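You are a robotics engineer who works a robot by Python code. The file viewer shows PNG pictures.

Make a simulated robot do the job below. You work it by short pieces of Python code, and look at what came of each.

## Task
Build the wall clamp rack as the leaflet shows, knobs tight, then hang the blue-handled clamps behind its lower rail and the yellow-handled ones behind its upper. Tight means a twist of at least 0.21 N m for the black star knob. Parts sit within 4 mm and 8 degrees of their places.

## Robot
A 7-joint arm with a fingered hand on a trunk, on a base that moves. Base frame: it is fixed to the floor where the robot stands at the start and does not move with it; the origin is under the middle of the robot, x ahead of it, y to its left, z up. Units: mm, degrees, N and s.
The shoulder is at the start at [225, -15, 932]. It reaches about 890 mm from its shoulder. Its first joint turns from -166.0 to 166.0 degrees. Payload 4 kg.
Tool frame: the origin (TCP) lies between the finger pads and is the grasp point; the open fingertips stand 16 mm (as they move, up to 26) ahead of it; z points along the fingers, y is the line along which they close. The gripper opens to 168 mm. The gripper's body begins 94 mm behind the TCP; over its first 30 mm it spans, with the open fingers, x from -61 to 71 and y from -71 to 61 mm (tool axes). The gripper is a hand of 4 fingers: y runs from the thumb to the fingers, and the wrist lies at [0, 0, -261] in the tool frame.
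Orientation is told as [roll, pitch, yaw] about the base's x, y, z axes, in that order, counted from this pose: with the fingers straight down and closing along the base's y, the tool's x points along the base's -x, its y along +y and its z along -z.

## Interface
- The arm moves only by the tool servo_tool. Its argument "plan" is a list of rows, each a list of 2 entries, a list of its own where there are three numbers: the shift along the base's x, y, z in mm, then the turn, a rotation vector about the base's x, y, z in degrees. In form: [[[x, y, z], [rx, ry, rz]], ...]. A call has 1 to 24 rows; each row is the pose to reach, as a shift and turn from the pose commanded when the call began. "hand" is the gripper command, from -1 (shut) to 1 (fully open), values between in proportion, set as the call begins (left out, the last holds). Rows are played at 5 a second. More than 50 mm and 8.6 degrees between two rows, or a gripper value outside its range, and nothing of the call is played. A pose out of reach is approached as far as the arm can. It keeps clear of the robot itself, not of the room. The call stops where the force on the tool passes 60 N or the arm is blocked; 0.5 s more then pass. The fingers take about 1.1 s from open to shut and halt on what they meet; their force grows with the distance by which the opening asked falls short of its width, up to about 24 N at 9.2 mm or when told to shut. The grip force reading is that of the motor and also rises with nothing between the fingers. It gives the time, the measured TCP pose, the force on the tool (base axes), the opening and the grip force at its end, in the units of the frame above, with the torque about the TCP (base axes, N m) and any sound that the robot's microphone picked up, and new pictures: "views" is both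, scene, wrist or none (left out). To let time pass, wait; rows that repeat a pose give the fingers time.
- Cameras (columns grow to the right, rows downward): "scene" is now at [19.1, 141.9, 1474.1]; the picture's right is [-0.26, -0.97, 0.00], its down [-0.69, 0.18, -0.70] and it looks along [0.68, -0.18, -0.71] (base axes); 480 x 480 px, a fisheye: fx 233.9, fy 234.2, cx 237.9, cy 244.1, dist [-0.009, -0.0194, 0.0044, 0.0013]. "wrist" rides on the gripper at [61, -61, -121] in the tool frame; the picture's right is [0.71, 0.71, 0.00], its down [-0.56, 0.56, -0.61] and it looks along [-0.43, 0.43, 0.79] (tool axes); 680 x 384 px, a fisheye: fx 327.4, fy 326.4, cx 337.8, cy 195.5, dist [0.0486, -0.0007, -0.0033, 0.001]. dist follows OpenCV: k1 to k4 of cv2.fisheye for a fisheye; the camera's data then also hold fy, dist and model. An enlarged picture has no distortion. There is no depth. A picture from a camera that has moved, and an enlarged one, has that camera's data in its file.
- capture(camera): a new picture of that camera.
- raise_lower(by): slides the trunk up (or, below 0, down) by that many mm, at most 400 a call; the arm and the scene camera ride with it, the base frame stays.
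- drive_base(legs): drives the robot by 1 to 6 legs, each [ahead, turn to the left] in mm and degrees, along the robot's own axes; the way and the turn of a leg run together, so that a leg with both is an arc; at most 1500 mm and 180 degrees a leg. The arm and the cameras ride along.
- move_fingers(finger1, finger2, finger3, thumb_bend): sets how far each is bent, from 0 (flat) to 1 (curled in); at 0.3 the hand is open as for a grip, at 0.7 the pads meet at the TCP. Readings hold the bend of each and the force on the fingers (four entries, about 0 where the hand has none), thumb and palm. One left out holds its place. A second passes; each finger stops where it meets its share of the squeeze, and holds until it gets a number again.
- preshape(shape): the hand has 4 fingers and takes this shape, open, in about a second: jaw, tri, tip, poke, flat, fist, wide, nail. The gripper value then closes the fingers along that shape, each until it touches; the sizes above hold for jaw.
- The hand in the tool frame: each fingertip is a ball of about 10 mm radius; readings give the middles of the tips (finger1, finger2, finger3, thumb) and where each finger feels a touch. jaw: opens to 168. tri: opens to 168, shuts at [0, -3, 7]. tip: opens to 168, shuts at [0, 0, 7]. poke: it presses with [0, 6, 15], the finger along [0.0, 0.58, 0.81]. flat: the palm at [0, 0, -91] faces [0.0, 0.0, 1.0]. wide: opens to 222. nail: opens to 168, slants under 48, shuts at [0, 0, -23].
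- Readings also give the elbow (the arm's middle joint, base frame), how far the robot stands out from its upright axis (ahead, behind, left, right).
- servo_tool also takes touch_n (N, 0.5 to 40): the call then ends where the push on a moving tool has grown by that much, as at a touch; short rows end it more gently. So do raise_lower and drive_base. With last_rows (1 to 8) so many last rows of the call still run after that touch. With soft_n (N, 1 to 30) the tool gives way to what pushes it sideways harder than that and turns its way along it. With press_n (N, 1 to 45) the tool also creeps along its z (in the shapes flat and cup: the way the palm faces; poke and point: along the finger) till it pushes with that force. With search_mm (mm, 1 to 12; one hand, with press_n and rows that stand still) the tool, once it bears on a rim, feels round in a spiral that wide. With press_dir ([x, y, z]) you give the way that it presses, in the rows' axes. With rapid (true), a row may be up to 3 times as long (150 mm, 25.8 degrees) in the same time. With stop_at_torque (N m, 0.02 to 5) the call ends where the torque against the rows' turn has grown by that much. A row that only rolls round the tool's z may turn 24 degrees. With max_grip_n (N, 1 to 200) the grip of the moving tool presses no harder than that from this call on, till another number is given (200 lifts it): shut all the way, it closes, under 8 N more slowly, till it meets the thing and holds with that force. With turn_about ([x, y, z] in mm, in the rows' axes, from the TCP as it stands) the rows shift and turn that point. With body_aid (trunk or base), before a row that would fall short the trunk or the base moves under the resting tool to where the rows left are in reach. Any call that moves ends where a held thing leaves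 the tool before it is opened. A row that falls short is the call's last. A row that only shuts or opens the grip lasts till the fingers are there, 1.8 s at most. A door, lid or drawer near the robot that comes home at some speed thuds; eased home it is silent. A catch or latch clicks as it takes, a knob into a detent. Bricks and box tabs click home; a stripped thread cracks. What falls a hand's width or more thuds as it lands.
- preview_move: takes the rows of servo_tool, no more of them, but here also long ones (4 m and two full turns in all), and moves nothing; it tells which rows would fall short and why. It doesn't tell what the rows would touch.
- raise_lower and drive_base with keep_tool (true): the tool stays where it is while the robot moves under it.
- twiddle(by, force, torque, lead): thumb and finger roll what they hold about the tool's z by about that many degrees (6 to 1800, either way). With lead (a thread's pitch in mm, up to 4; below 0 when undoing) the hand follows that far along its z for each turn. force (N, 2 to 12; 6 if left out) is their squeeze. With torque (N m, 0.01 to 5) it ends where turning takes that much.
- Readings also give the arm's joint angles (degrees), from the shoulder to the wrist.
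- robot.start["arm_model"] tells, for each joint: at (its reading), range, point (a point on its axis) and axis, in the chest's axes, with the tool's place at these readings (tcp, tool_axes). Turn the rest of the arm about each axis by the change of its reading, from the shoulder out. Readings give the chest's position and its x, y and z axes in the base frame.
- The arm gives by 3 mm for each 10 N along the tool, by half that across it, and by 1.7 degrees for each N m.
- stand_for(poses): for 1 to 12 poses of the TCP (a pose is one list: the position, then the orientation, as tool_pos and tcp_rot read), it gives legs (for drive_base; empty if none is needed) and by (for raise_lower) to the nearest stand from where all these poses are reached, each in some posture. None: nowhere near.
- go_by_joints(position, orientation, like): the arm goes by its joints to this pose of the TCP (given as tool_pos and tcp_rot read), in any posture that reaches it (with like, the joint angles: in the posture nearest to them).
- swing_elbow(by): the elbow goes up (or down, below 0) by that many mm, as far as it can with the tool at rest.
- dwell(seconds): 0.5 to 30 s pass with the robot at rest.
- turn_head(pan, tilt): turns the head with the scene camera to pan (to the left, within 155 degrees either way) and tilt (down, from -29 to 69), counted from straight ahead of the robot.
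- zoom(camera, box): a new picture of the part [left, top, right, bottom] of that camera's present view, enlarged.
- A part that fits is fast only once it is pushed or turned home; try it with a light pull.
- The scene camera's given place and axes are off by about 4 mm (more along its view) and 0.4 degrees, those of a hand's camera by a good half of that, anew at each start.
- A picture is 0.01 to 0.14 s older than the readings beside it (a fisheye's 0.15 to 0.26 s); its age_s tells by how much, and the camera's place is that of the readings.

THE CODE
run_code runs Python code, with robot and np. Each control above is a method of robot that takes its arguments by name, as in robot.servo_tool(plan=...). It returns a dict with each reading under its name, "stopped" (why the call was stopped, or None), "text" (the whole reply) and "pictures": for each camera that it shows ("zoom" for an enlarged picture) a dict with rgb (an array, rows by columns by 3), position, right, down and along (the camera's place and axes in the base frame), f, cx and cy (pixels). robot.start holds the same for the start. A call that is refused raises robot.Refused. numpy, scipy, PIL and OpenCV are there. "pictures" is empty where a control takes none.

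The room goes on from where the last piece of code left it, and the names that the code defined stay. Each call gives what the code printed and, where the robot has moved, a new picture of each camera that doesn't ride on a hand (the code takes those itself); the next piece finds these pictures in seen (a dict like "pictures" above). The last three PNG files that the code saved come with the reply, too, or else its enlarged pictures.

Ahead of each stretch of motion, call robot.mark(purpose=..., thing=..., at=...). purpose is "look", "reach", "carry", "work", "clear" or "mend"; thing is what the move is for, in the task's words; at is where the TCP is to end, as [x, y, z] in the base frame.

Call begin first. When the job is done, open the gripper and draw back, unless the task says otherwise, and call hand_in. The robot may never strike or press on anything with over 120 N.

Request:
begin()

```text
The code runs in /workdir/runs/start0.
clock: 0.0
tool_pos: [340.5, 161.7, 1165.6]
tcp_rot: [0.1, 0.0, 0.1]
contact_force: [0.9, 0.2, -1.1]
wrist_torque: [0.01, 0.0, 0.02]
grip_width: 167.8
gripper_force: 0.1
shape: jaw
bend: [0.3, 0.3, 0.3, 0.3]
finger forces: [0.0, 0.0, 0.0, 0.0, 0.0, 0.1]
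fingertips: [[93.3, 0.4, 7.1], [0.4, 93.8, 7.1], [-91.8, -0.3, 7.3], [-0.2, -93.1, 6.3]]
joint angles: [5.1, -62.0, -15.4, 80.8, 0.0, 114.6, -33.1]
elbow: [208.4, -44.6, 1274.4]
trunk travel left (down, up): [-496.0, 94.0]
robot x, y, heading: [1.2, -1.2, 0.1]
stands out: [445.0, 255.0, 267.0, 267.0]
chest position: [-0.6, 0.5, 1012.0]
chest axes: [[1.0, 0.0, 0.0], [0.0, 1.0, -0.0001], [0.0, 0.0001, 1.0]]
head pan, tilt: [-15.1, 45.3]
at 0 s; pictures: scene
```

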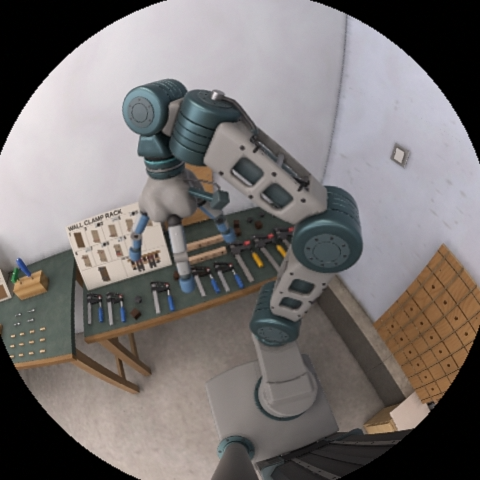

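```python
print(robot.start.keys())
print(robot.start['arm_model'])
p=robot.start['pictures']['scene']
print({k:v for k,v in p.items() if k!='rgb'})
robot.zoom(camera='scene',box=[60,190,180,310])
robot.zoom(camera='scene',box=[160,160,320,320])
w=robot.capture(camera='wrist')
print(w['text'])
from PIL import Image
```

```text
dict_keys(['stopped', 'text', 'clock', 'tool_pos', 'tcp_rot', 'contact_force', 'wrist_torque', 'grip_width', 'gripper_force', 'shape', 'bend', 'finger forces', 'fingertips', 'joint angles', 'elbow', 'trunk travel left (down, up)', 'robot x, y, heading', 'stands out', 'chest position', 'chest axes', 'head pan, tilt', 'pictures', 'arm_model'])
{'at': [5.13, -62.04, -15.39, 80.77, -0.01, 114.62, -33.09], 'range': [[-164.0, 164.0], [-135.0, 135.0], [-84.0, 118.0], [2.0, 147.0], [-84.0, 84.0], [-115.0, 115.0], [-172.0, 172.0]], 'point': [[60.0, -0.1, -159.7], [225.3, -14.9, -79.7], [225.3, -14.9, 0.1], [206.2, -44.2, 262.5], [303.0, 104.3, 383.3], [340.2, 161.4, 414.5], [340.2, 161.4, 344.5]], 'axis': [[0.0, 0.0001, -1.0], [0.0, 0.0001, -1.0], [-0.8379, 0.5459, 0.0], [-0.8379, 0.5459, 0.0], [0.2274, 0.3492, -0.909], [-0.8379, 0.5458, 0.0], [0.0001, 0.0001, -1.0]], 'slides': [False, False, False, False, False, False, False], 'tcp': [340.2, 161.4, 153.7], 'tool_axes': [[-1.0, -0.0001, -0.0001], [-0.0001, 1.0, 0.0001], [0.0001, 0.0001, -1.0]]}
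{'position': array([  19.1,  141.9, 1474.1]), 'right': array([-2.601e-01, -9.656e-01,  1.000e-04]), 'down': array([-0.6865,  0.1849, -0.7033]), 'along': array([ 0.679 , -0.183 , -0.7109]), 'f': 233.9, 'cx': 237.9, 'cy': 244.1, 'fy': 234.2, 'dist': array([-0.009 , -0.0194,  0.0044,  0.0013]), 'model': 'fisheye', 'age_s': 0.212}
taken
at 0 s; pictures: 002_zoom.png, 003_zoom.png
```

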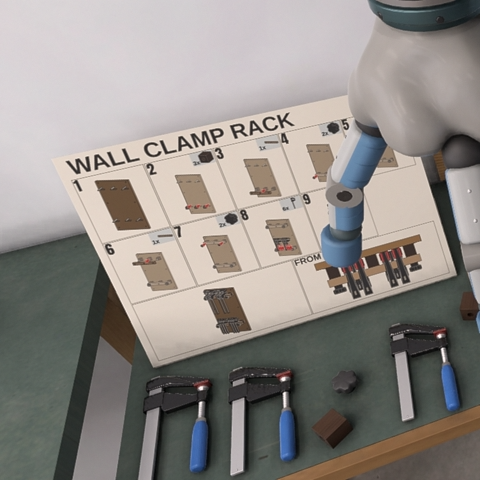

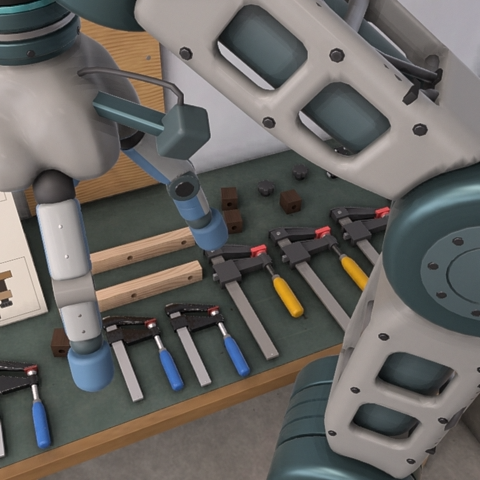

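```python
import cv2
def save(pic,name,scale=1):
    im=Image.fromarray(pic['rgb'] if isinstance(pic,dict) else pic)
    if scale!=1: im=im.resize((int(im.width*scale),int(im.height*scale)),Image.LANCZOS)
    im.save(name)
print(w.keys())
pw=w['pictures']['wrist']
print({k:v for k,v in pw.items() if k!='rgb'})
save(pw,'w.png',1.5)
z=robot.zoom(camera='scene',box=[68,205,128,265]); save(z['pictures']['zoom'],'z1.png',2)
z=robot.zoom(camera='scene',box=[105,230,175,300]); save(z['pictures']['zoom'],'z2.png',2)
print(z['pictures']['zoom']['rgb'].shape)
```

```text
dict_keys(['stopped', 'text', 'taken', 'pictures'])
{'position': array([ 279. ,  102.8, 1285.9]), 'right': array([-7.067e-01,  7.075e-01,  2.000e-04]), 'down': array([0.5583, 0.5574, 0.6144]), 'along': array([ 0.4346,  0.4344, -0.789 ]), 'f': 327.4, 'cx': 337.8, 'cy': 195.5, 'fy': 326.4, 'dist': array([ 0.0486, -0.0007, -0.0033,  0.001 ]), 'model': 'fisheye', 'age_s': 0.188}
(480, 480, 3)
at 0 s; pictures: w.png, z1.png, z2.png
```

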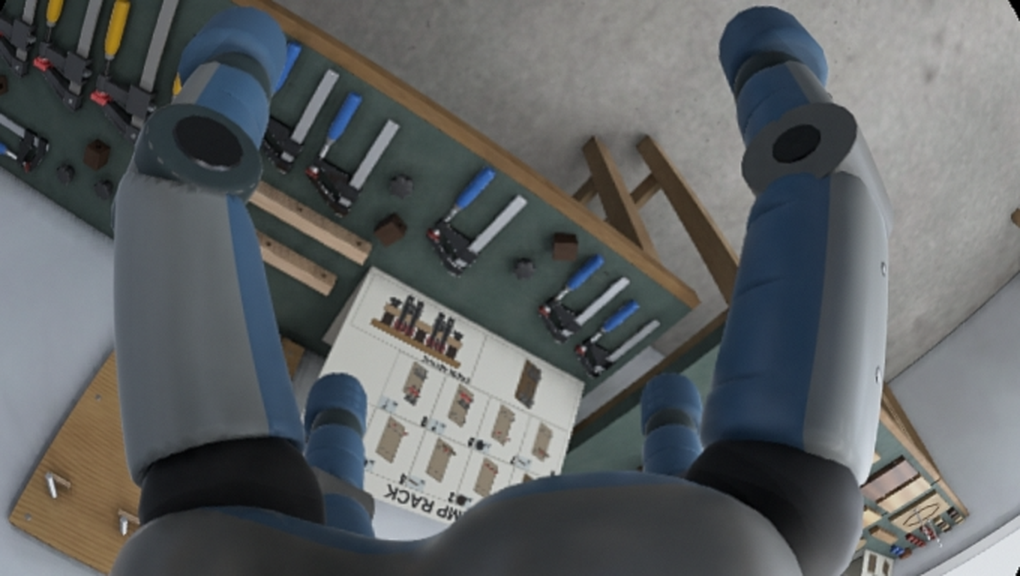

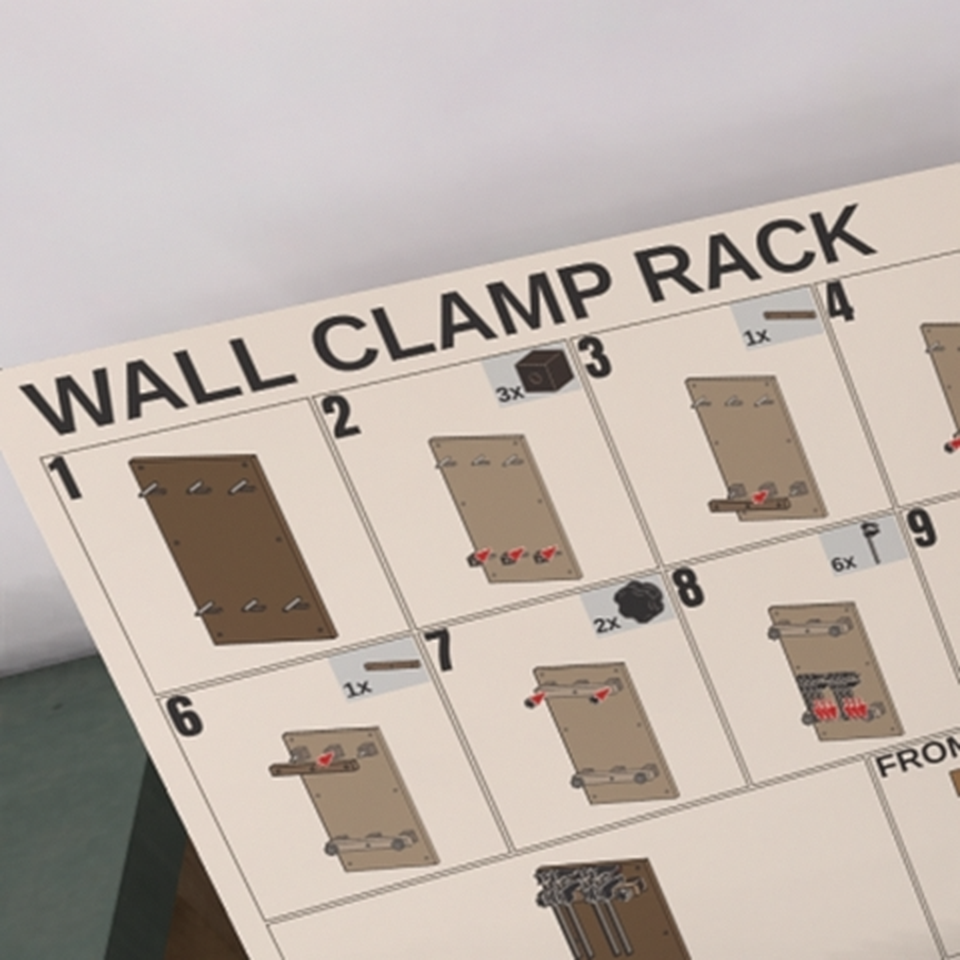

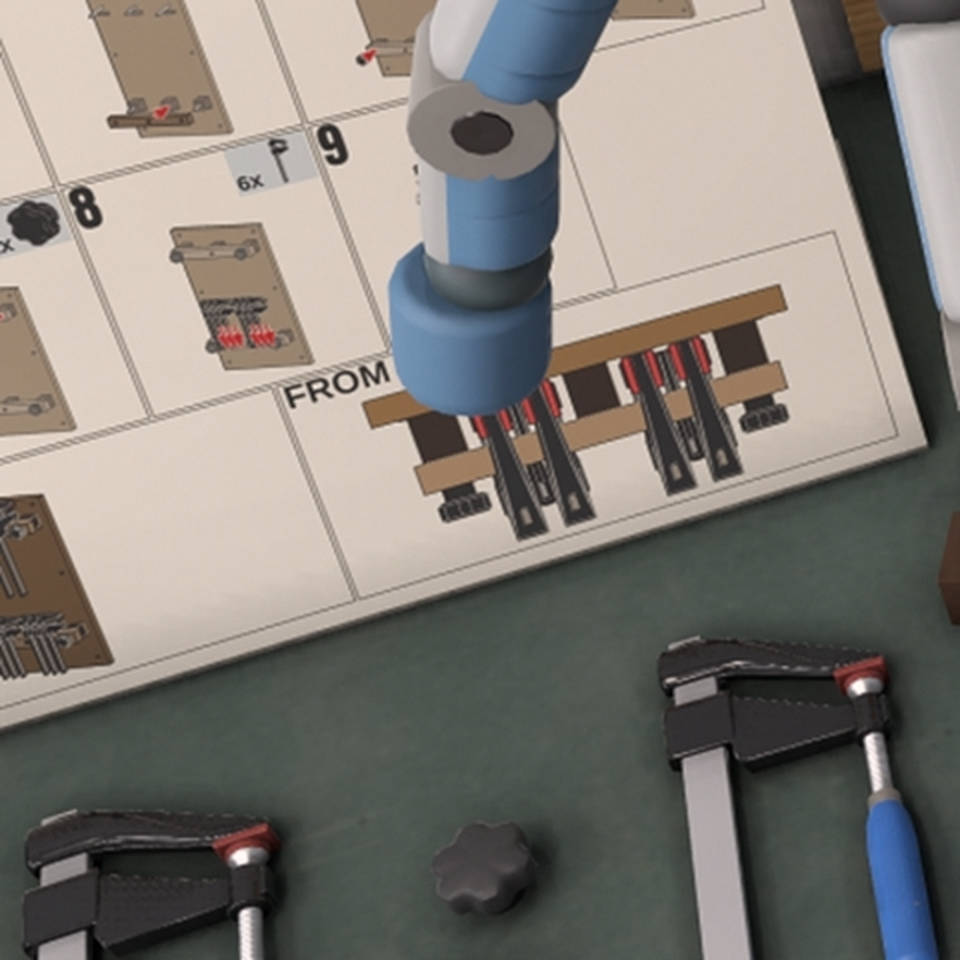

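```python
z=robot.zoom(camera='wrist',box=[230,230,340,340]); save(np.rot90(z['pictures']['zoom']['rgb'],2).copy(),'z1.png',2)
print(z['pictures']['zoom']['rgb'].shape)
z=robot.zoom(camera='wrist',box=[230,175,330,260]); save(np.rot90(z['pictures']['zoom']['rgb'],2).copy(),'z2.png',2)
z=robot.zoom(camera='wrist',box=[0,0,150,160]); save(np.rot90(z['pictures']['zoom']['rgb'],2).copy(),'z3.png',2)
print({k:v for k,v in z['pictures']['zoom'].items() if k!='rgb'})
```

```text
(680, 680, 3)
{'position': array([ 279. ,  102.8, 1285.9]), 'right': array([-7.067e-01,  7.075e-01,  2.000e-04]), 'down': array([0.5583, 0.5574, 0.6144]), 'along': array([ 0.4346,  0.4344, -0.789 ]), 'f': 336.0, 'cx': 720.4, 'cy': 720.4, 'age_s': 0.188}
at 0 s; pictures: z1.png, z2.png, z3.png
```

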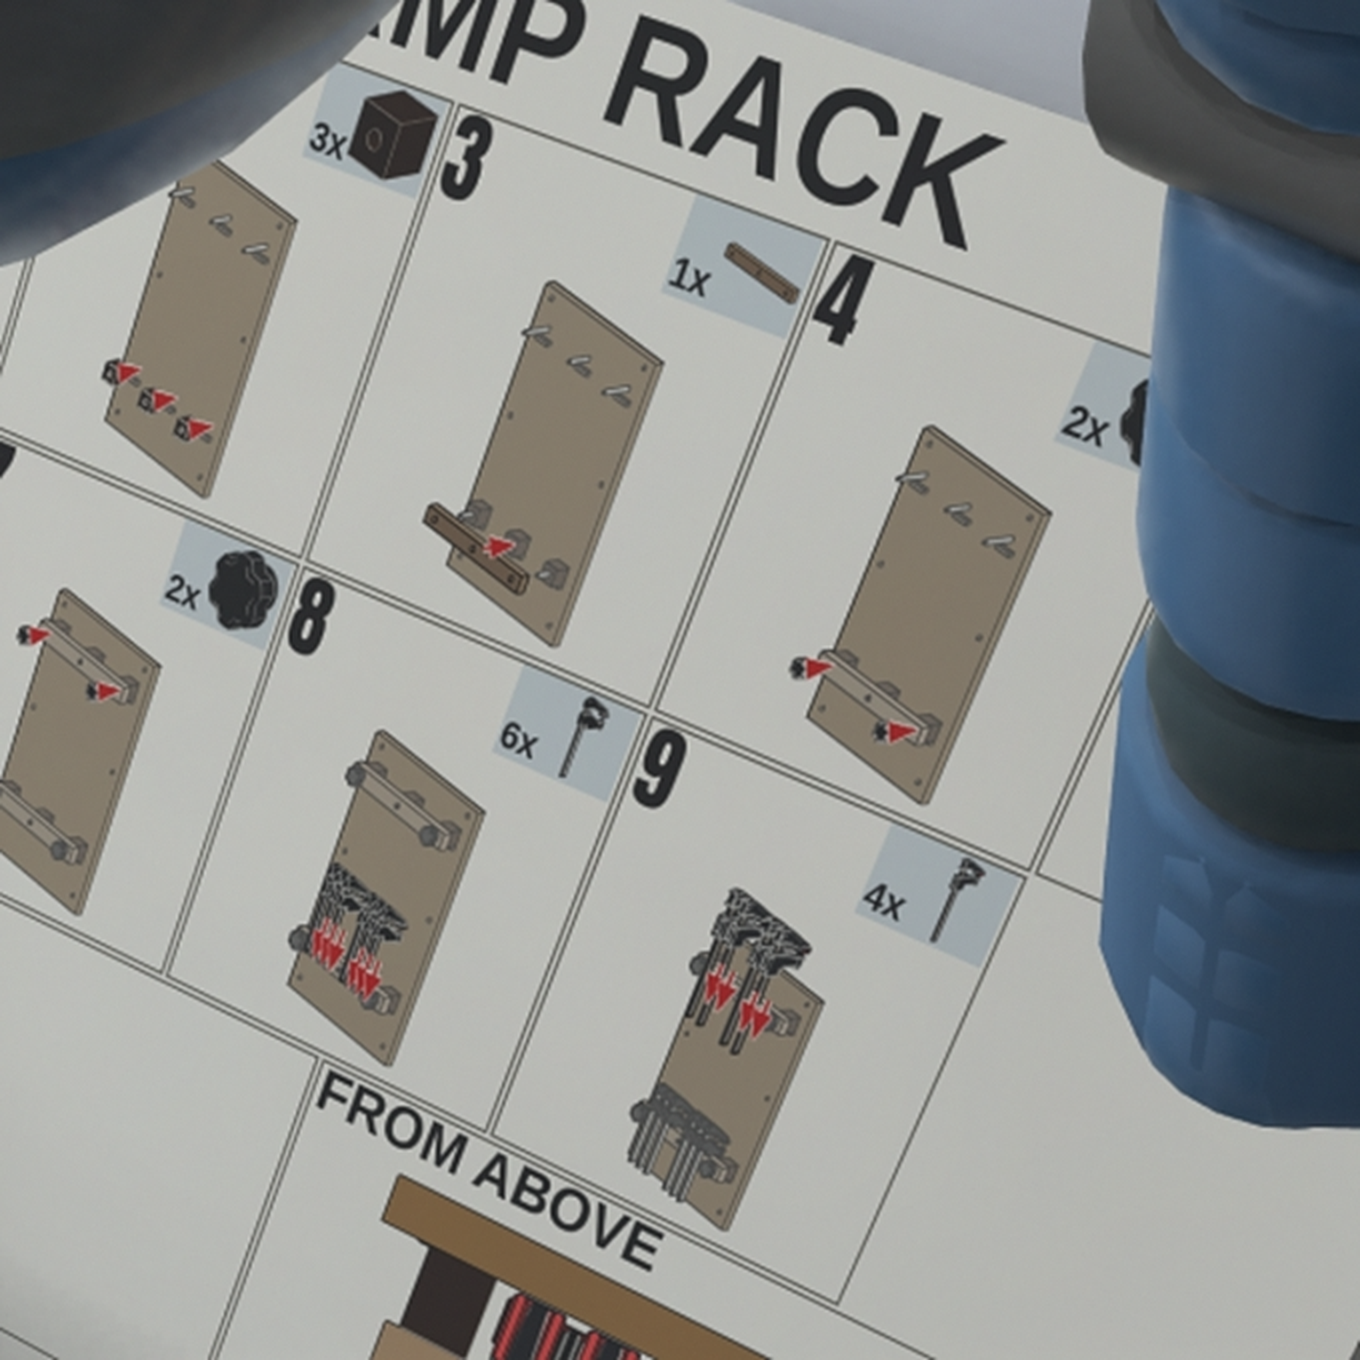

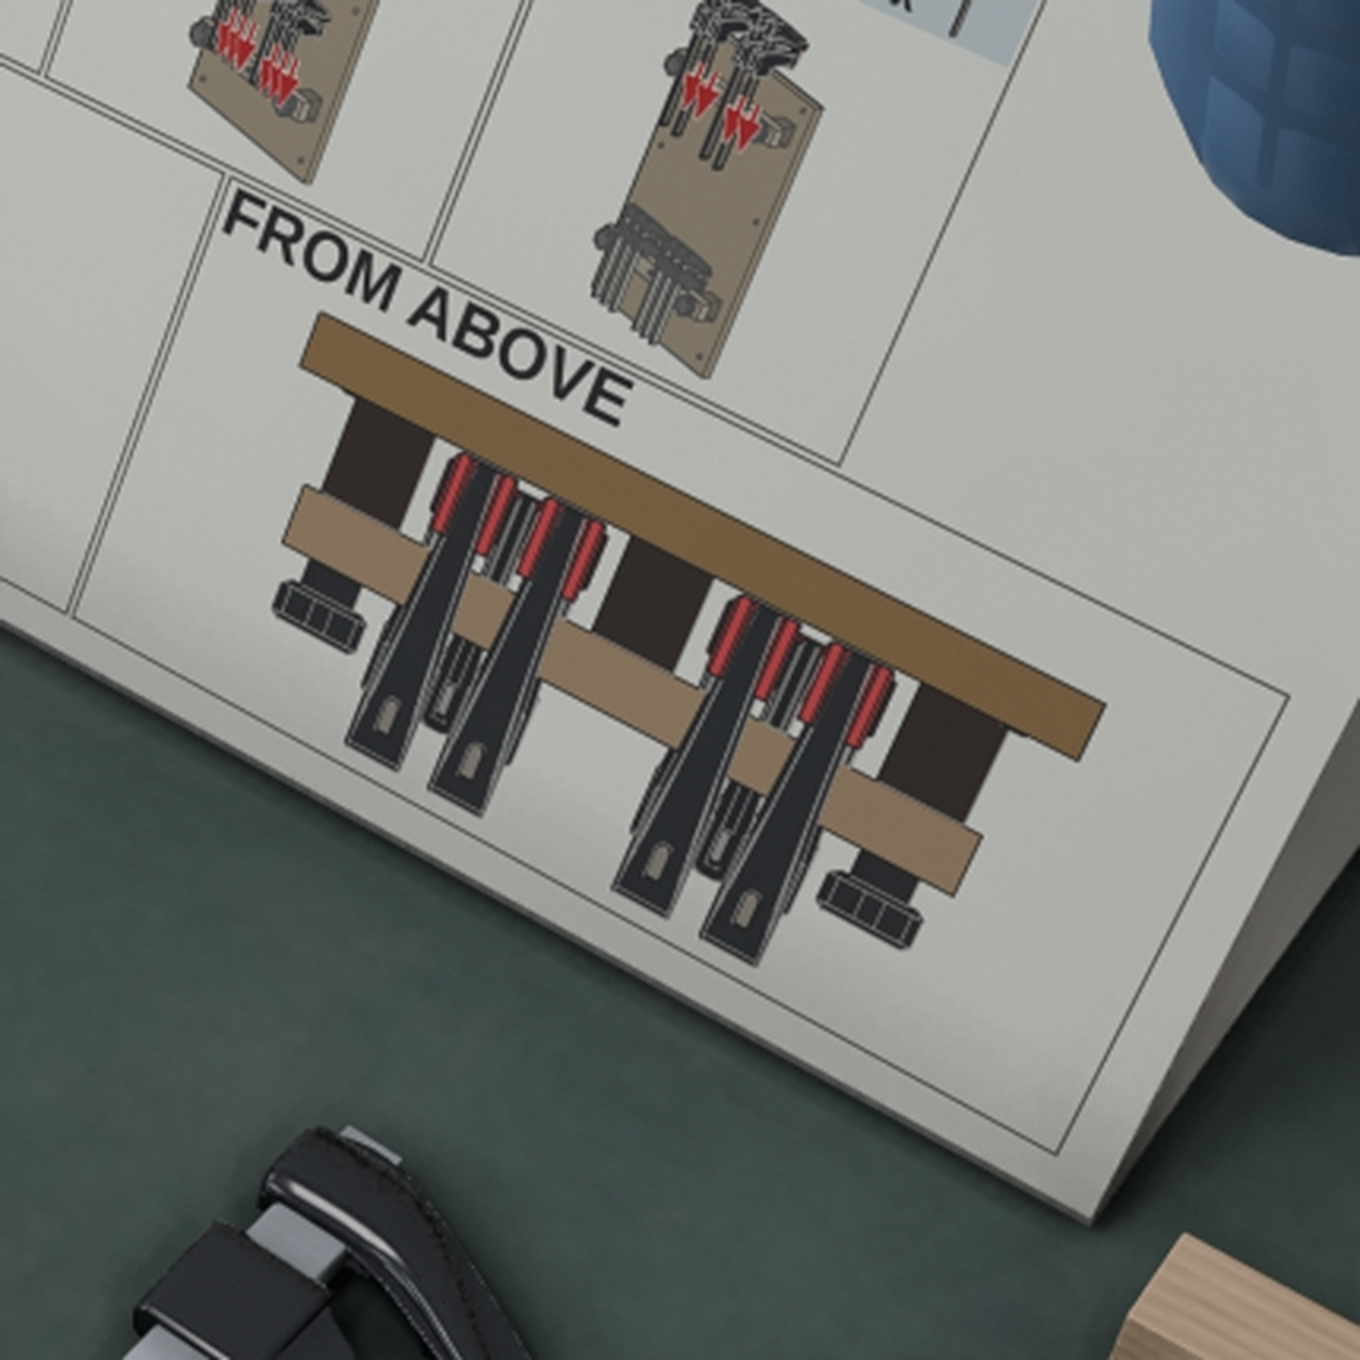

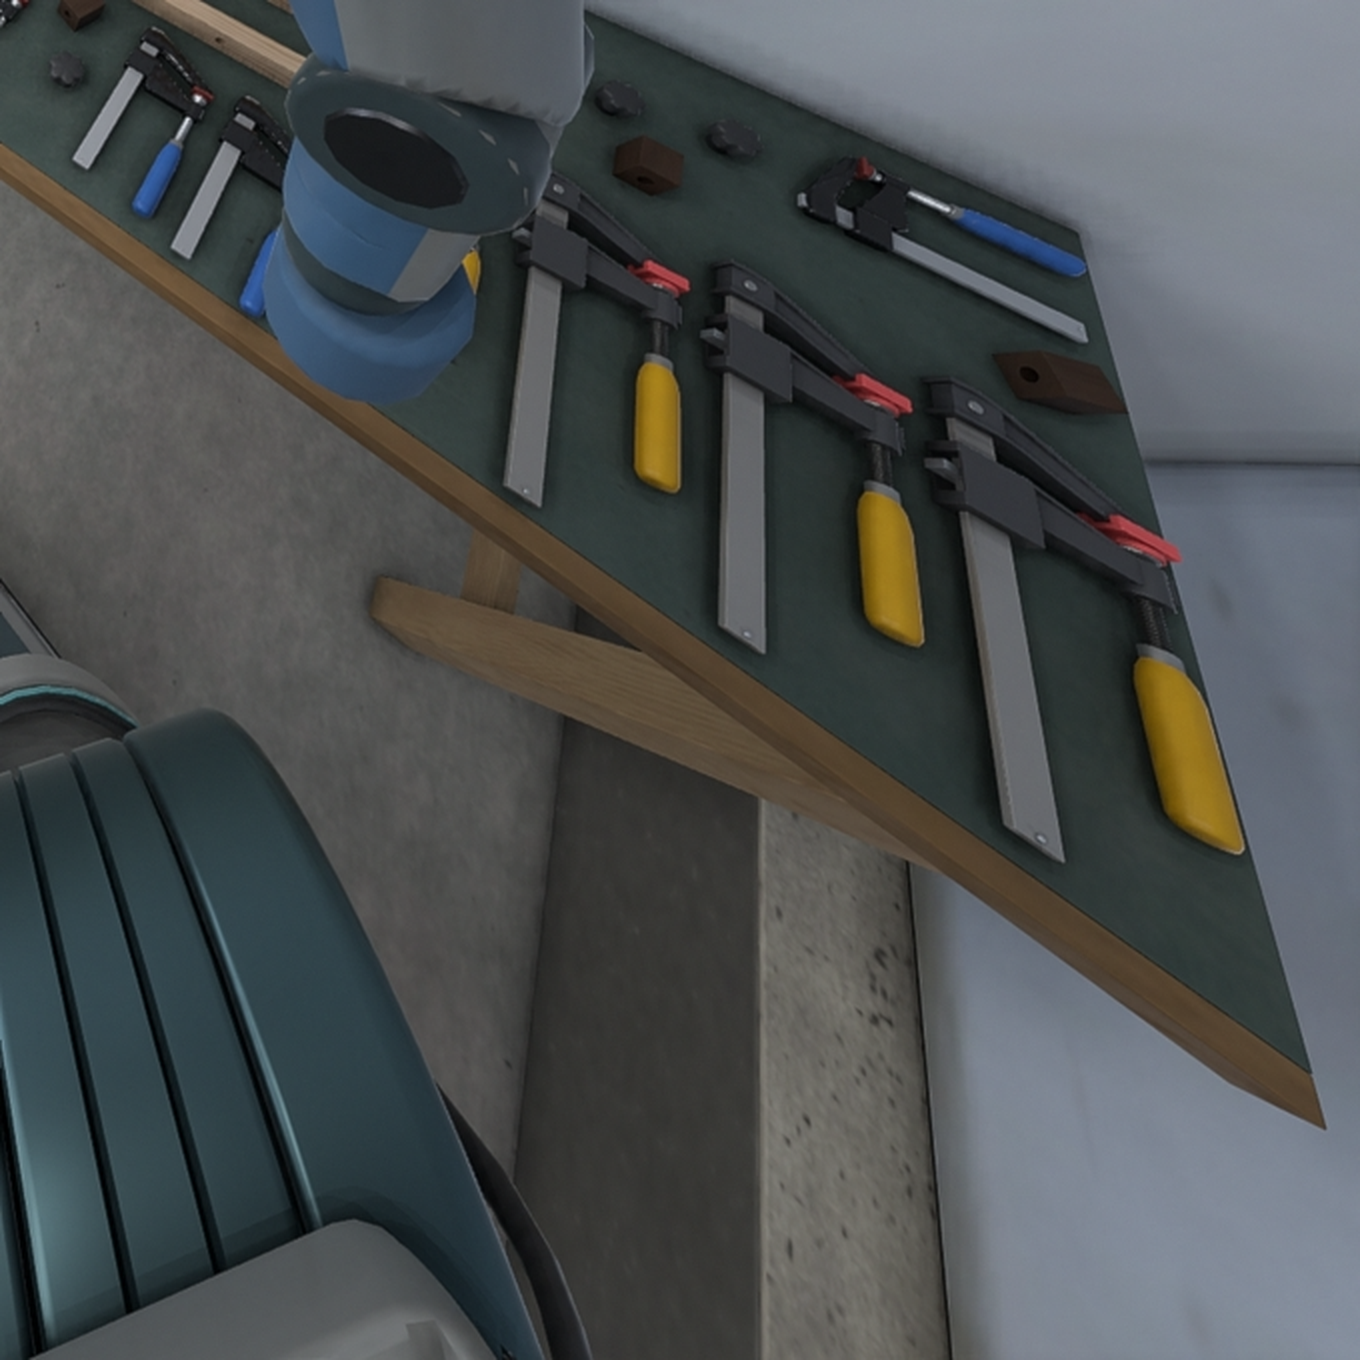

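```python
src = r'''
import numpy as np, cv2
from PIL import Image, ImageDraw
from scipy.spatial.transform import Rotation as Rot
def save(pic,name,scale=1):
    im=Image.fromarray(np.ascontiguousarray(pic['rgb'] if isinstance(pic,dict) else pic))
    if scale!=1: im=im.resize((int(im.width*scale),int(im.height*scale)),Image.LANCZOS)
    im.save(name)
def camR(p): return np.array([p['right'],p['down'],p['along']],float)
def proj(p,P):
    P=np.asarray(P,float); c=(P-p['position'])@camR(p).T
    if p.get('model')=='fisheye':
        r=np.hypot(c[...,0],c[...,1]); th=np.arctan2(r,c[...,2]); k=p['dist']
        td=th*(1+k[0]*th**2+k[1]*th**4+k[2]*th**6+k[3]*th**8)
        s=td/np.maximum(r,1e-9)
        return np.stack([p['cx']+p['f']*c[...,0]*s,p['cy']+p['fy']*c[...,1]*s],-1)
    z=np.where(c[...,2]>1e-6,c[...,2],1e-6)
    return np.stack([p['cx']+p['f']*c[...,0]/z,p['cy']+p.get('fy',p['f'])*c[...,1]/z],-1)
def ray(p,uv):
    uv=np.asarray(uv,float)
    x=(uv[...,0]-p['cx'])/p['f']; y=(uv[...,1]-p['cy'])/p.get('fy',p['f'])
    if p.get('model')=='fisheye':
        td=np.hypot(x,y); th=td.copy(); k=p['dist']
        for i in range(20):
            th=th-(th*(1+k[0]*th**2+k[1]*th**4+k[2]*th**6+k[3]*th**8)-td)/(1+3*k[0]*th**2+5*k[1]*th**4+7*k[2]*th**6+9*k[3]*th**8)
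        s=np.sin(th)/np.maximum(td,1e-9)
        c=np.stack([x*s,y*s,np.cos(th)],-1)
    else:
        c=np.stack([x,y,np.ones_like(x)],-1); c=c/np.linalg.norm(c,axis=-1,keepdims=True)
    return c@camR(p)
def onplane(p,uv,axis,val):
    d=ray(p,uv); t=(val-p['position'][axis])/d[...,axis]
    return p['position']+d*np.asarray(t)[...,None]
def tri(obs):
    A=np.zeros((3,3)); b=np.zeros(3)
    for p,uv in obs:
        d=ray(p,uv); M=np.eye(3)-np.outer(d,d); A+=M; b+=M@p['position']
    X=np.linalg.solve(A,b)
    return X,[float(np.linalg.norm(np.cross(X-p['position'],ray(p,uv)))) for p,uv in obs]
'''
open('h.py','w').write(src); exec(src)
ps=robot.capture(camera='scene')['pictures']['scene']
pw=robot.capture(camera='wrist')['pictures']['wrist']
def zm(cam,box): return robot.zoom(camera=cam,box=[float(b) for b in box])['pictures']['zoom']
zs=zm('scene',[75,265,175,345]); zw=zm('wrist',[270,100,470,260])
save(zs,'z1.png',2); save(zw,'z2.png',1.5)
print(zs['rgb'].shape,zw['rgb'].shape)
```

```text
(480, 480, 3) (680, 680, 3)
at 0 s; pictures: z1.png, z2.png
```

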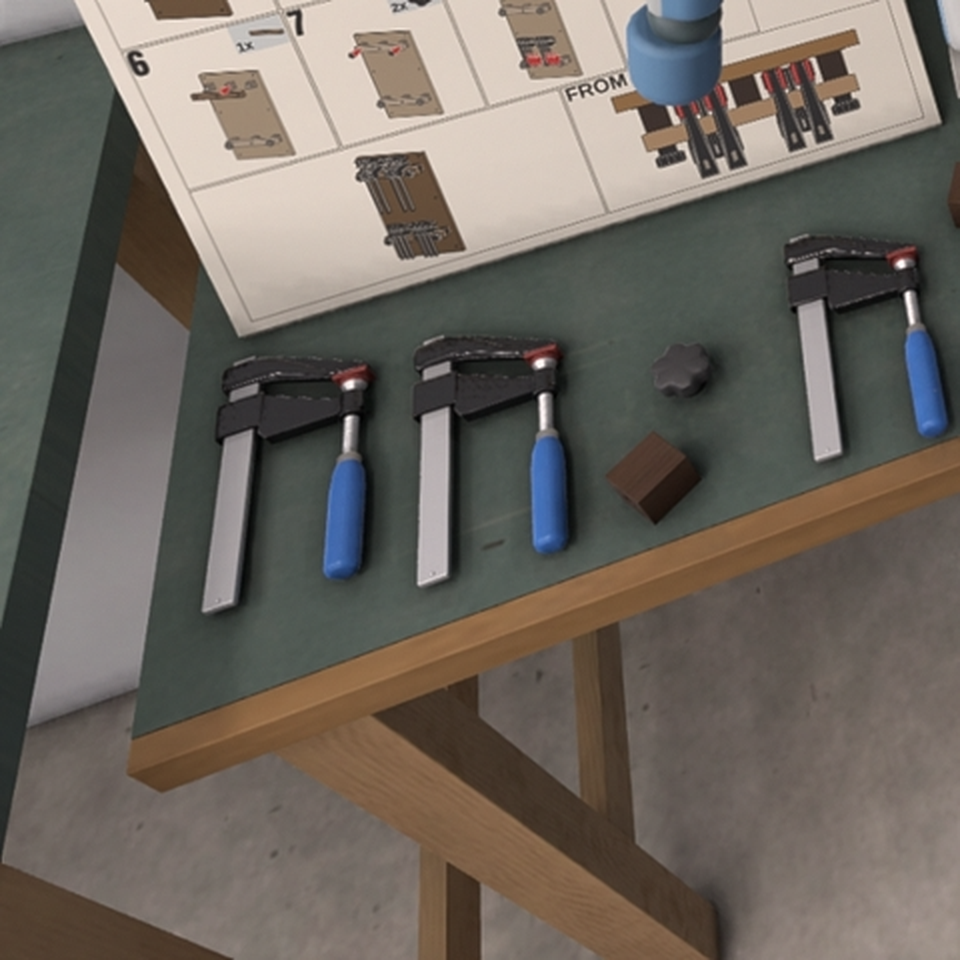

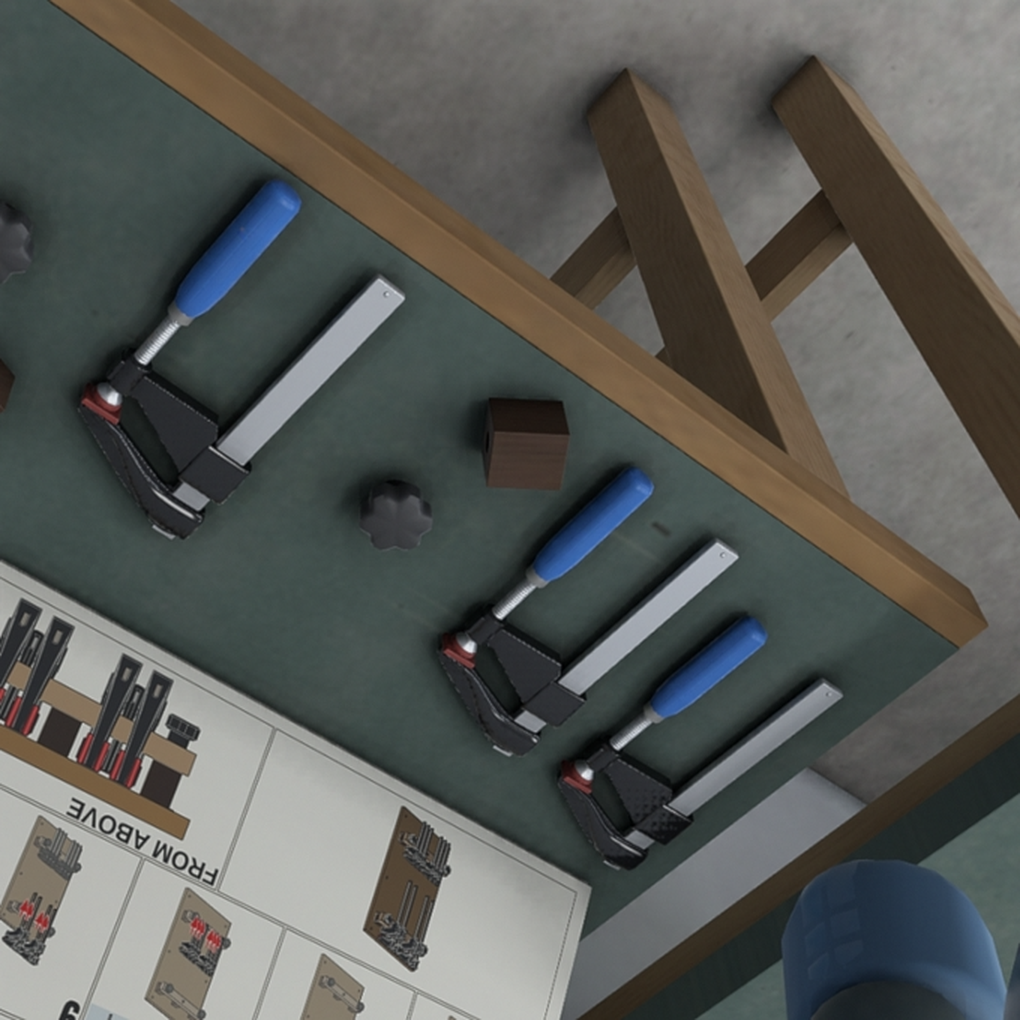

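```python
def S(u,v,s): return [(u+.5)/s-.5,(v+.5)/s-.5]
for n,a,b in [('corner green',(134,739),(958,647)),('hole1',(219,600),(829,693)),('hole2',(434,573),(723,554)),('hole3',(828,449),(387,294)),('leaf corner',(240,336),(591,885)),('dirt',(492,544),(660,528)),('knob',(682,368),(396,518))]:
    print(n,tri([(zs,S(*a,2)),(zw,S(*b,1.5))]))
```

```text
corner green (array([412.88046006, 661.75933056, 702.07648358]), [1.1983372369596605, 1.1946964178659611])
hole1 (array([470.41692304, 632.21438753, 713.58149876]), [1.4018525676629656, 1.399189190814122])
hole2 (array([455.95715833, 526.57662601, 714.89862265]), [1.6109569244139628, 1.6092614296337702])
hole3 (array([472.90070995, 325.74048208, 716.72479706]), [2.6154185798414464, 2.615593946173918])
leaf corner (array([649.29747273, 670.78460326, 700.68288935]), [1.8467058705967438, 1.8453012930972128])
dirt (array([472.3989588 , 505.50158275, 700.69993594]), [2.4715752645755296, 2.470694958801544])
knob (array([546.15862585, 406.8996643 , 717.23881607]), [2.312285742465128, 2.312235782394522])
at 0 s; pictures: none, as the robot has not moved
```

```python
src2=r'''
def mosaic(cam,Pgrid,base=None,tile=80):
    """sample the 3D grid Pgrid (H,W,3) from enlarged tiles of the camera"""
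    if base is None: base=robot.capture(camera=cam)['pictures'][cam]
    H,W=base['rgb'].shape[:2]
    if cam=='wrist': tile=int(tile*1.3)
    uv=proj(base,Pgrid)
    out=cv2.remap(base['rgb'],uv[...,0].astype('f4'),uv[...,1].astype('f4'),cv2.INTER_CUBIC)
    ins=(uv[...,0]>=0)&(uv[...,0]<W-1)&(uv[...,1]>=0)&(uv[...,1]<H-1)
    st=int(tile*0.8)
    if not ins.any(): return out
    u0=uv[...,0][ins].min(); v0=uv[...,1][ins].min()
    iu=((uv[...,0]-u0)//st).astype(int); iv=((uv[...,1]-v0)//st).astype(int)
    for a,b in sorted(set(zip(iu[ins].tolist(),iv[ins].tolist()))):
        m=ins&(iu==a)&(iv==b)
        cu=u0+(a+.5)*st; cv_=v0+(b+.5)*st
        cu=np.clip(cu,tile/2,W-tile/2); cv_=np.clip(cv_,tile/2,H-tile/2)
        try: z=zm(cam,[cu-tile/2,cv_-tile/2,cu+tile/2,cv_+tile/2])
        except Exception as e: continue
        q=proj(z,Pgrid); h,w_=z['rgb'].shape[:2]
        ok=m&(q[...,0]>=0)&(q[...,0]<w_-1)&(q[...,1]>=0)&(q[...,1]<h-1)
        t=cv2.remap(z['rgb'],q[...,0].astype('f4'),q[...,1].astype('f4'),cv2.INTER_CUBIC)
        out[ok]=t[ok]
    return out
def zm(cam,box): return robot.zoom(camera=cam,box=[float(b) for b in box])['pictures']['zoom']
def topgrid(x0,x1,y0,y1,z,res):
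    xs=np.arange(x1,x0,-res); ys=np.arange(y1,y0,-res)
    X,Y=np.meshgrid(xs,ys,indexing='ij')
    return np.stack([X,Y,np.full_like(X,z,dtype=float)],-1).astype(float)
def wallgrid(x,y0,y1,z0,z1,res):
    zs=np.arange(z1,z0,-res); ys=np.arange(y1,y0,-res)
    Z,Y=np.meshgrid(zs,ys,indexing='ij')
    return np.stack([np.full_like(Z,x,dtype=float),Y,Z],-1).astype(float)
def ticks(img,r1,c1,res,step=50,gain=1.0,full=False):
    im=Image.fromarray(np.clip(img*gain,0,255).astype('u1')); d=ImageDraw.Draw(im); H,W=img.shape[:2]
    rs=np.arange(np.floor(r1/step)*step,r1-H*res,-step); cs=np.arange(np.floor(c1/step)*step,c1-W*res,-step)
    for r in rs:
        v=(r1-r)/res; d.text((2,v-11),'%g'%r,fill=(255,255,0))
        for c in cs:
            u=(c1-c)/res; d.line([u-3,v,u+3,v],fill=(255,255,0)); d.line([u,v-3,u,v+3],fill=(255,255,0))
    for c in cs: d.text(((c1-c)/res+2,2),'%g'%c,fill=(255,255,0))
    return np.array(im)
'''
open('h.py','a').write(src2); exec(src2)
G=topgrid(380,900,-750,720,715,1.0)
m1=mosaic('scene',G); m2=mosaic('wrist',G)
save(np.vstack([ticks(m1,900,720,1.0,gain=1.2),ticks(m2,900,720,1.0,gain=1.4)]),'m.png')
```

```text
at 0 s; pictures: m.png
```

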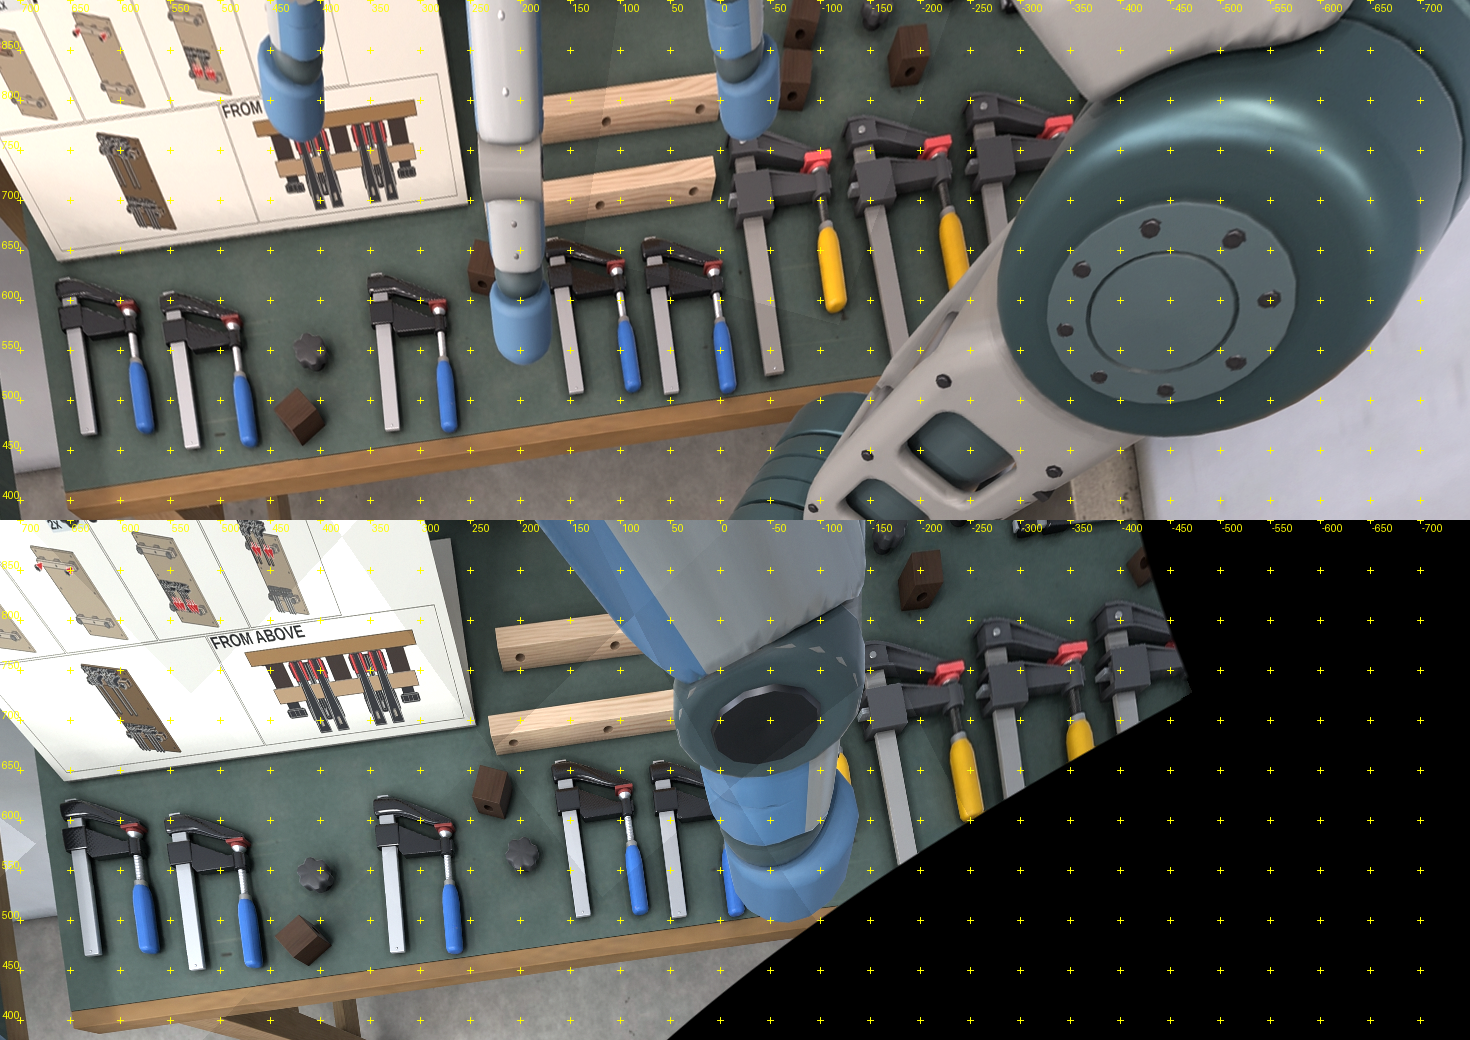

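```python
z1=zm('wrist',[0,215,130,384]); save(z1,'z1.png',1.3)
z2=zm('scene',[110,120,270,280]); save(z2,'z2.png',2)
z3=zm('scene',[170,205,230,265]); save(z3,'z3.png',2)
```

```text
at 0 s; pictures: z1.png, z2.png, z3.png
```

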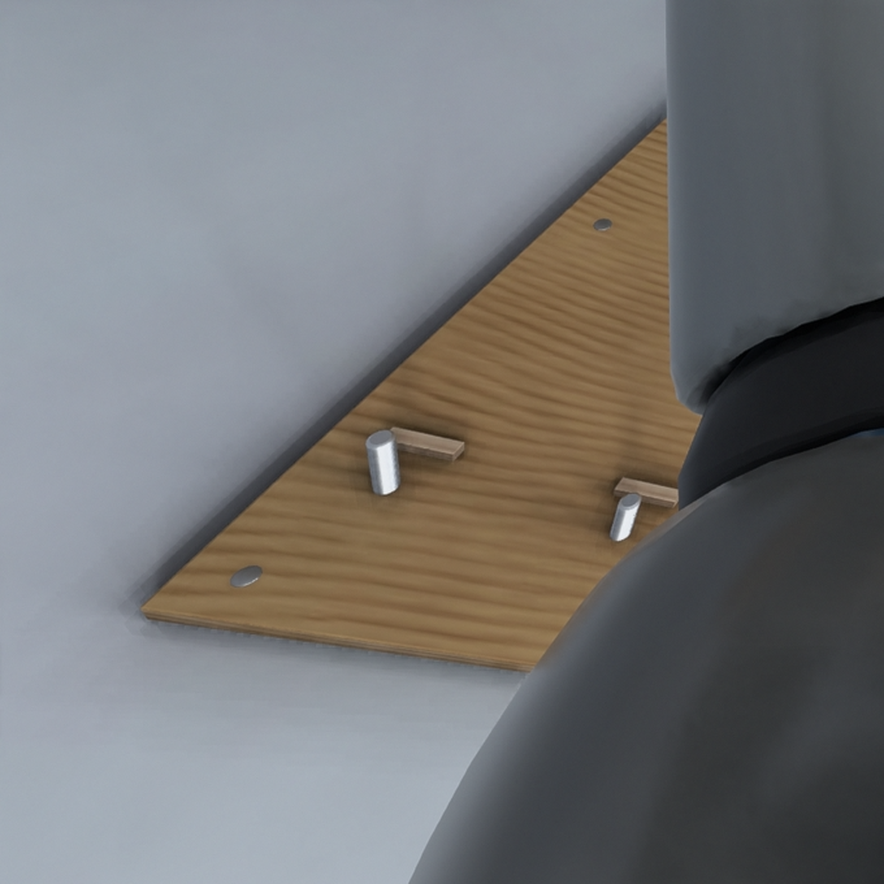

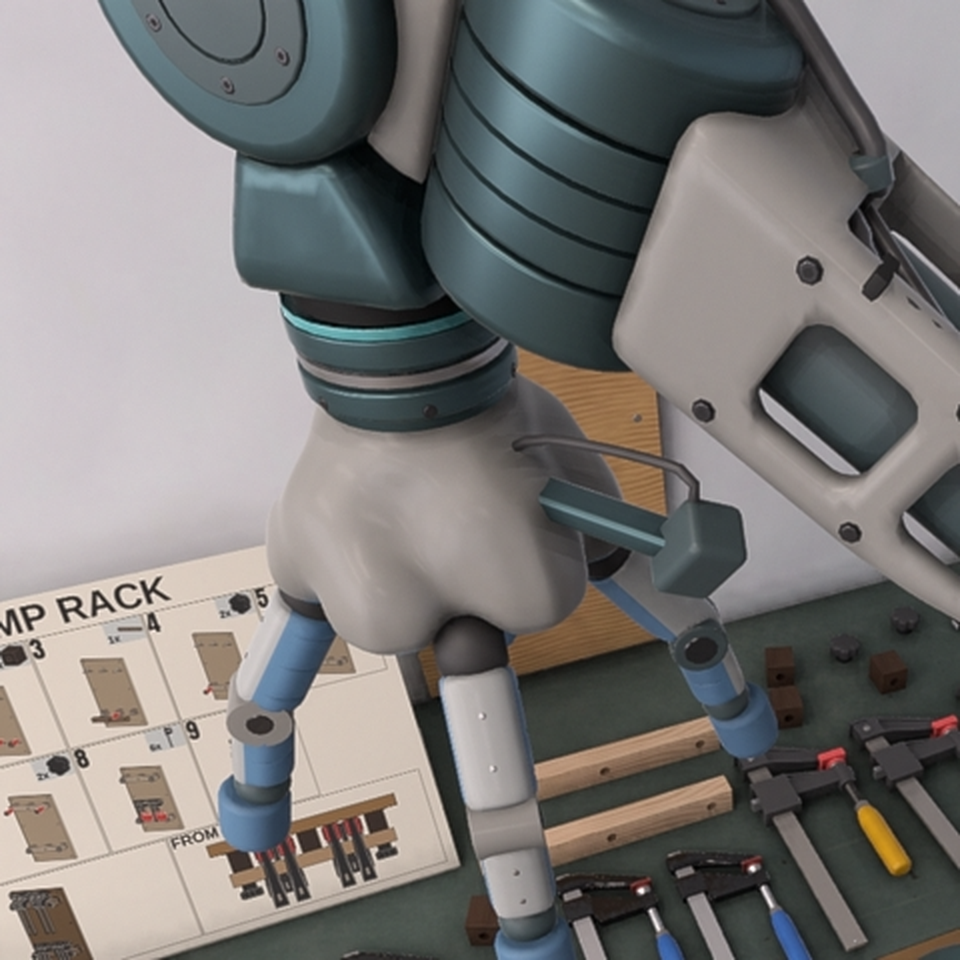

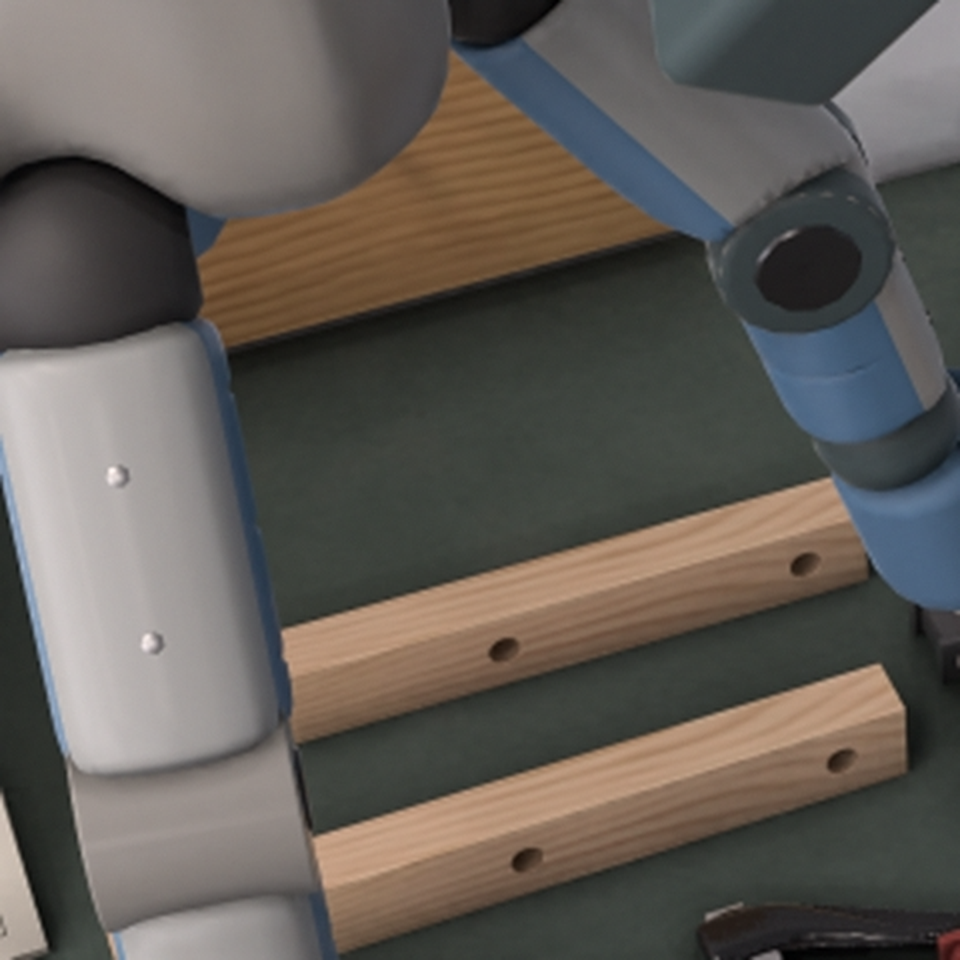

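```python
print(tri([(z1,S(602,225,1.3)),(z2,S(637,418,2))]))
for uv in [(230,350),(680,233)]: print(onplane(z3,S(*uv,2),2,701))
for uv in [(430,700),(640,645),(690,622),(900,566)]: print(onplane(z2,S(*uv,2),2,701))
for uv in [(134,739),(960,437)]: print('front',onplane(zs,S(*uv,2),2,701))
for uv in [(958,647),(50,0)]: print('front',onplane(zw,S(*uv,1.5),2,701))
```

```text
(array([ 885.79139855,   32.18822408, 1006.36002565]), [5.242028827680776, 5.241095493043097])
[953.80026062 180.12586912 701.        ]
[975.24732671  25.7732502  701.        ]
[939.65740826 270.32566013 701.        ]
[971.04005451  48.53159878 701.        ]
[995.98931066 -11.33176528 701.        ]
[1035.11353535 -268.47396256  701.        ]
front [414.64147951 663.42848326 701.        ]
front [472.22708939 259.33350864 701.        ]
front [412.12664507 661.63581915 701.        ]
front [481.43578456 156.98345924 701.        ]
at 0 s; pictures: none, as the robot has not moved
```

```python
import time
src3=r'''
TH=7.9
def setTH(t):
    global TH,RW
    TH=t; RW=Rot.from_euler('z',t,degrees=True).as_matrix()
setTH(7.9)
def toB(P): return np.asarray(P,float)@RW.T
def toW(P): return np.asarray(P,float)@RW
def topview(cam,x0,x1,y0,y1,z,res,step=10,gain=1.3):
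    return ticks(mosaic(cam,toB(topgrid(x0,x1,y0,y1,z,res))),x1,y1,res,step,gain)
def wallview(cam,x,y0,y1,z0,z1,res,step=10,gain=1.3):
    return ticks(mosaic(cam,toB(wallgrid(x,y0,y1,z0,z1,res))),z1,y1,res,step,gain)
'''
open('h.py','a').write(src3); exec(src3)
a=topview('wrist',500,690,160,300,714,0.2); b=topview('scene',500,690,160,300,714,0.2)
save(np.hstack([a,b]),'m1.png')
a=topview('scene',500,780,-260,-90,716,0.25); b=topview('wrist',500,780,-400,-230,716,0.25)
save(np.hstack([a,b]),'m2.png')
# leaflet top view rectified through its frame corners
zl=zm('wrist',[230,175,330,260])
im=np.rot90(zl['rgb'],2).copy()
srcp=np.float32([[230,177],[1288,697],[1057,1155],[73,617]])/2
for uv in srcp: print(toW(ray(zl,679-uv)))
Hm=cv2.getPerspectiveTransform(srcp,np.float32([[0,0],[1400,0],[1400,640],[0,640]]))
save(cv2.warpPerspective(im,Hm,(1400,640),flags=cv2.INTER_CUBIC),'m3.png')
```

```text
[ 0.64286201  0.38982753 -0.65943501]
[ 0.69163291  0.13390585 -0.7097729 ]
[ 0.60592606  0.12851007 -0.78511459]
[ 0.56618559  0.37646199 -0.73335408]
at 0 s; pictures: m1.png, m2.png, m3.png
```

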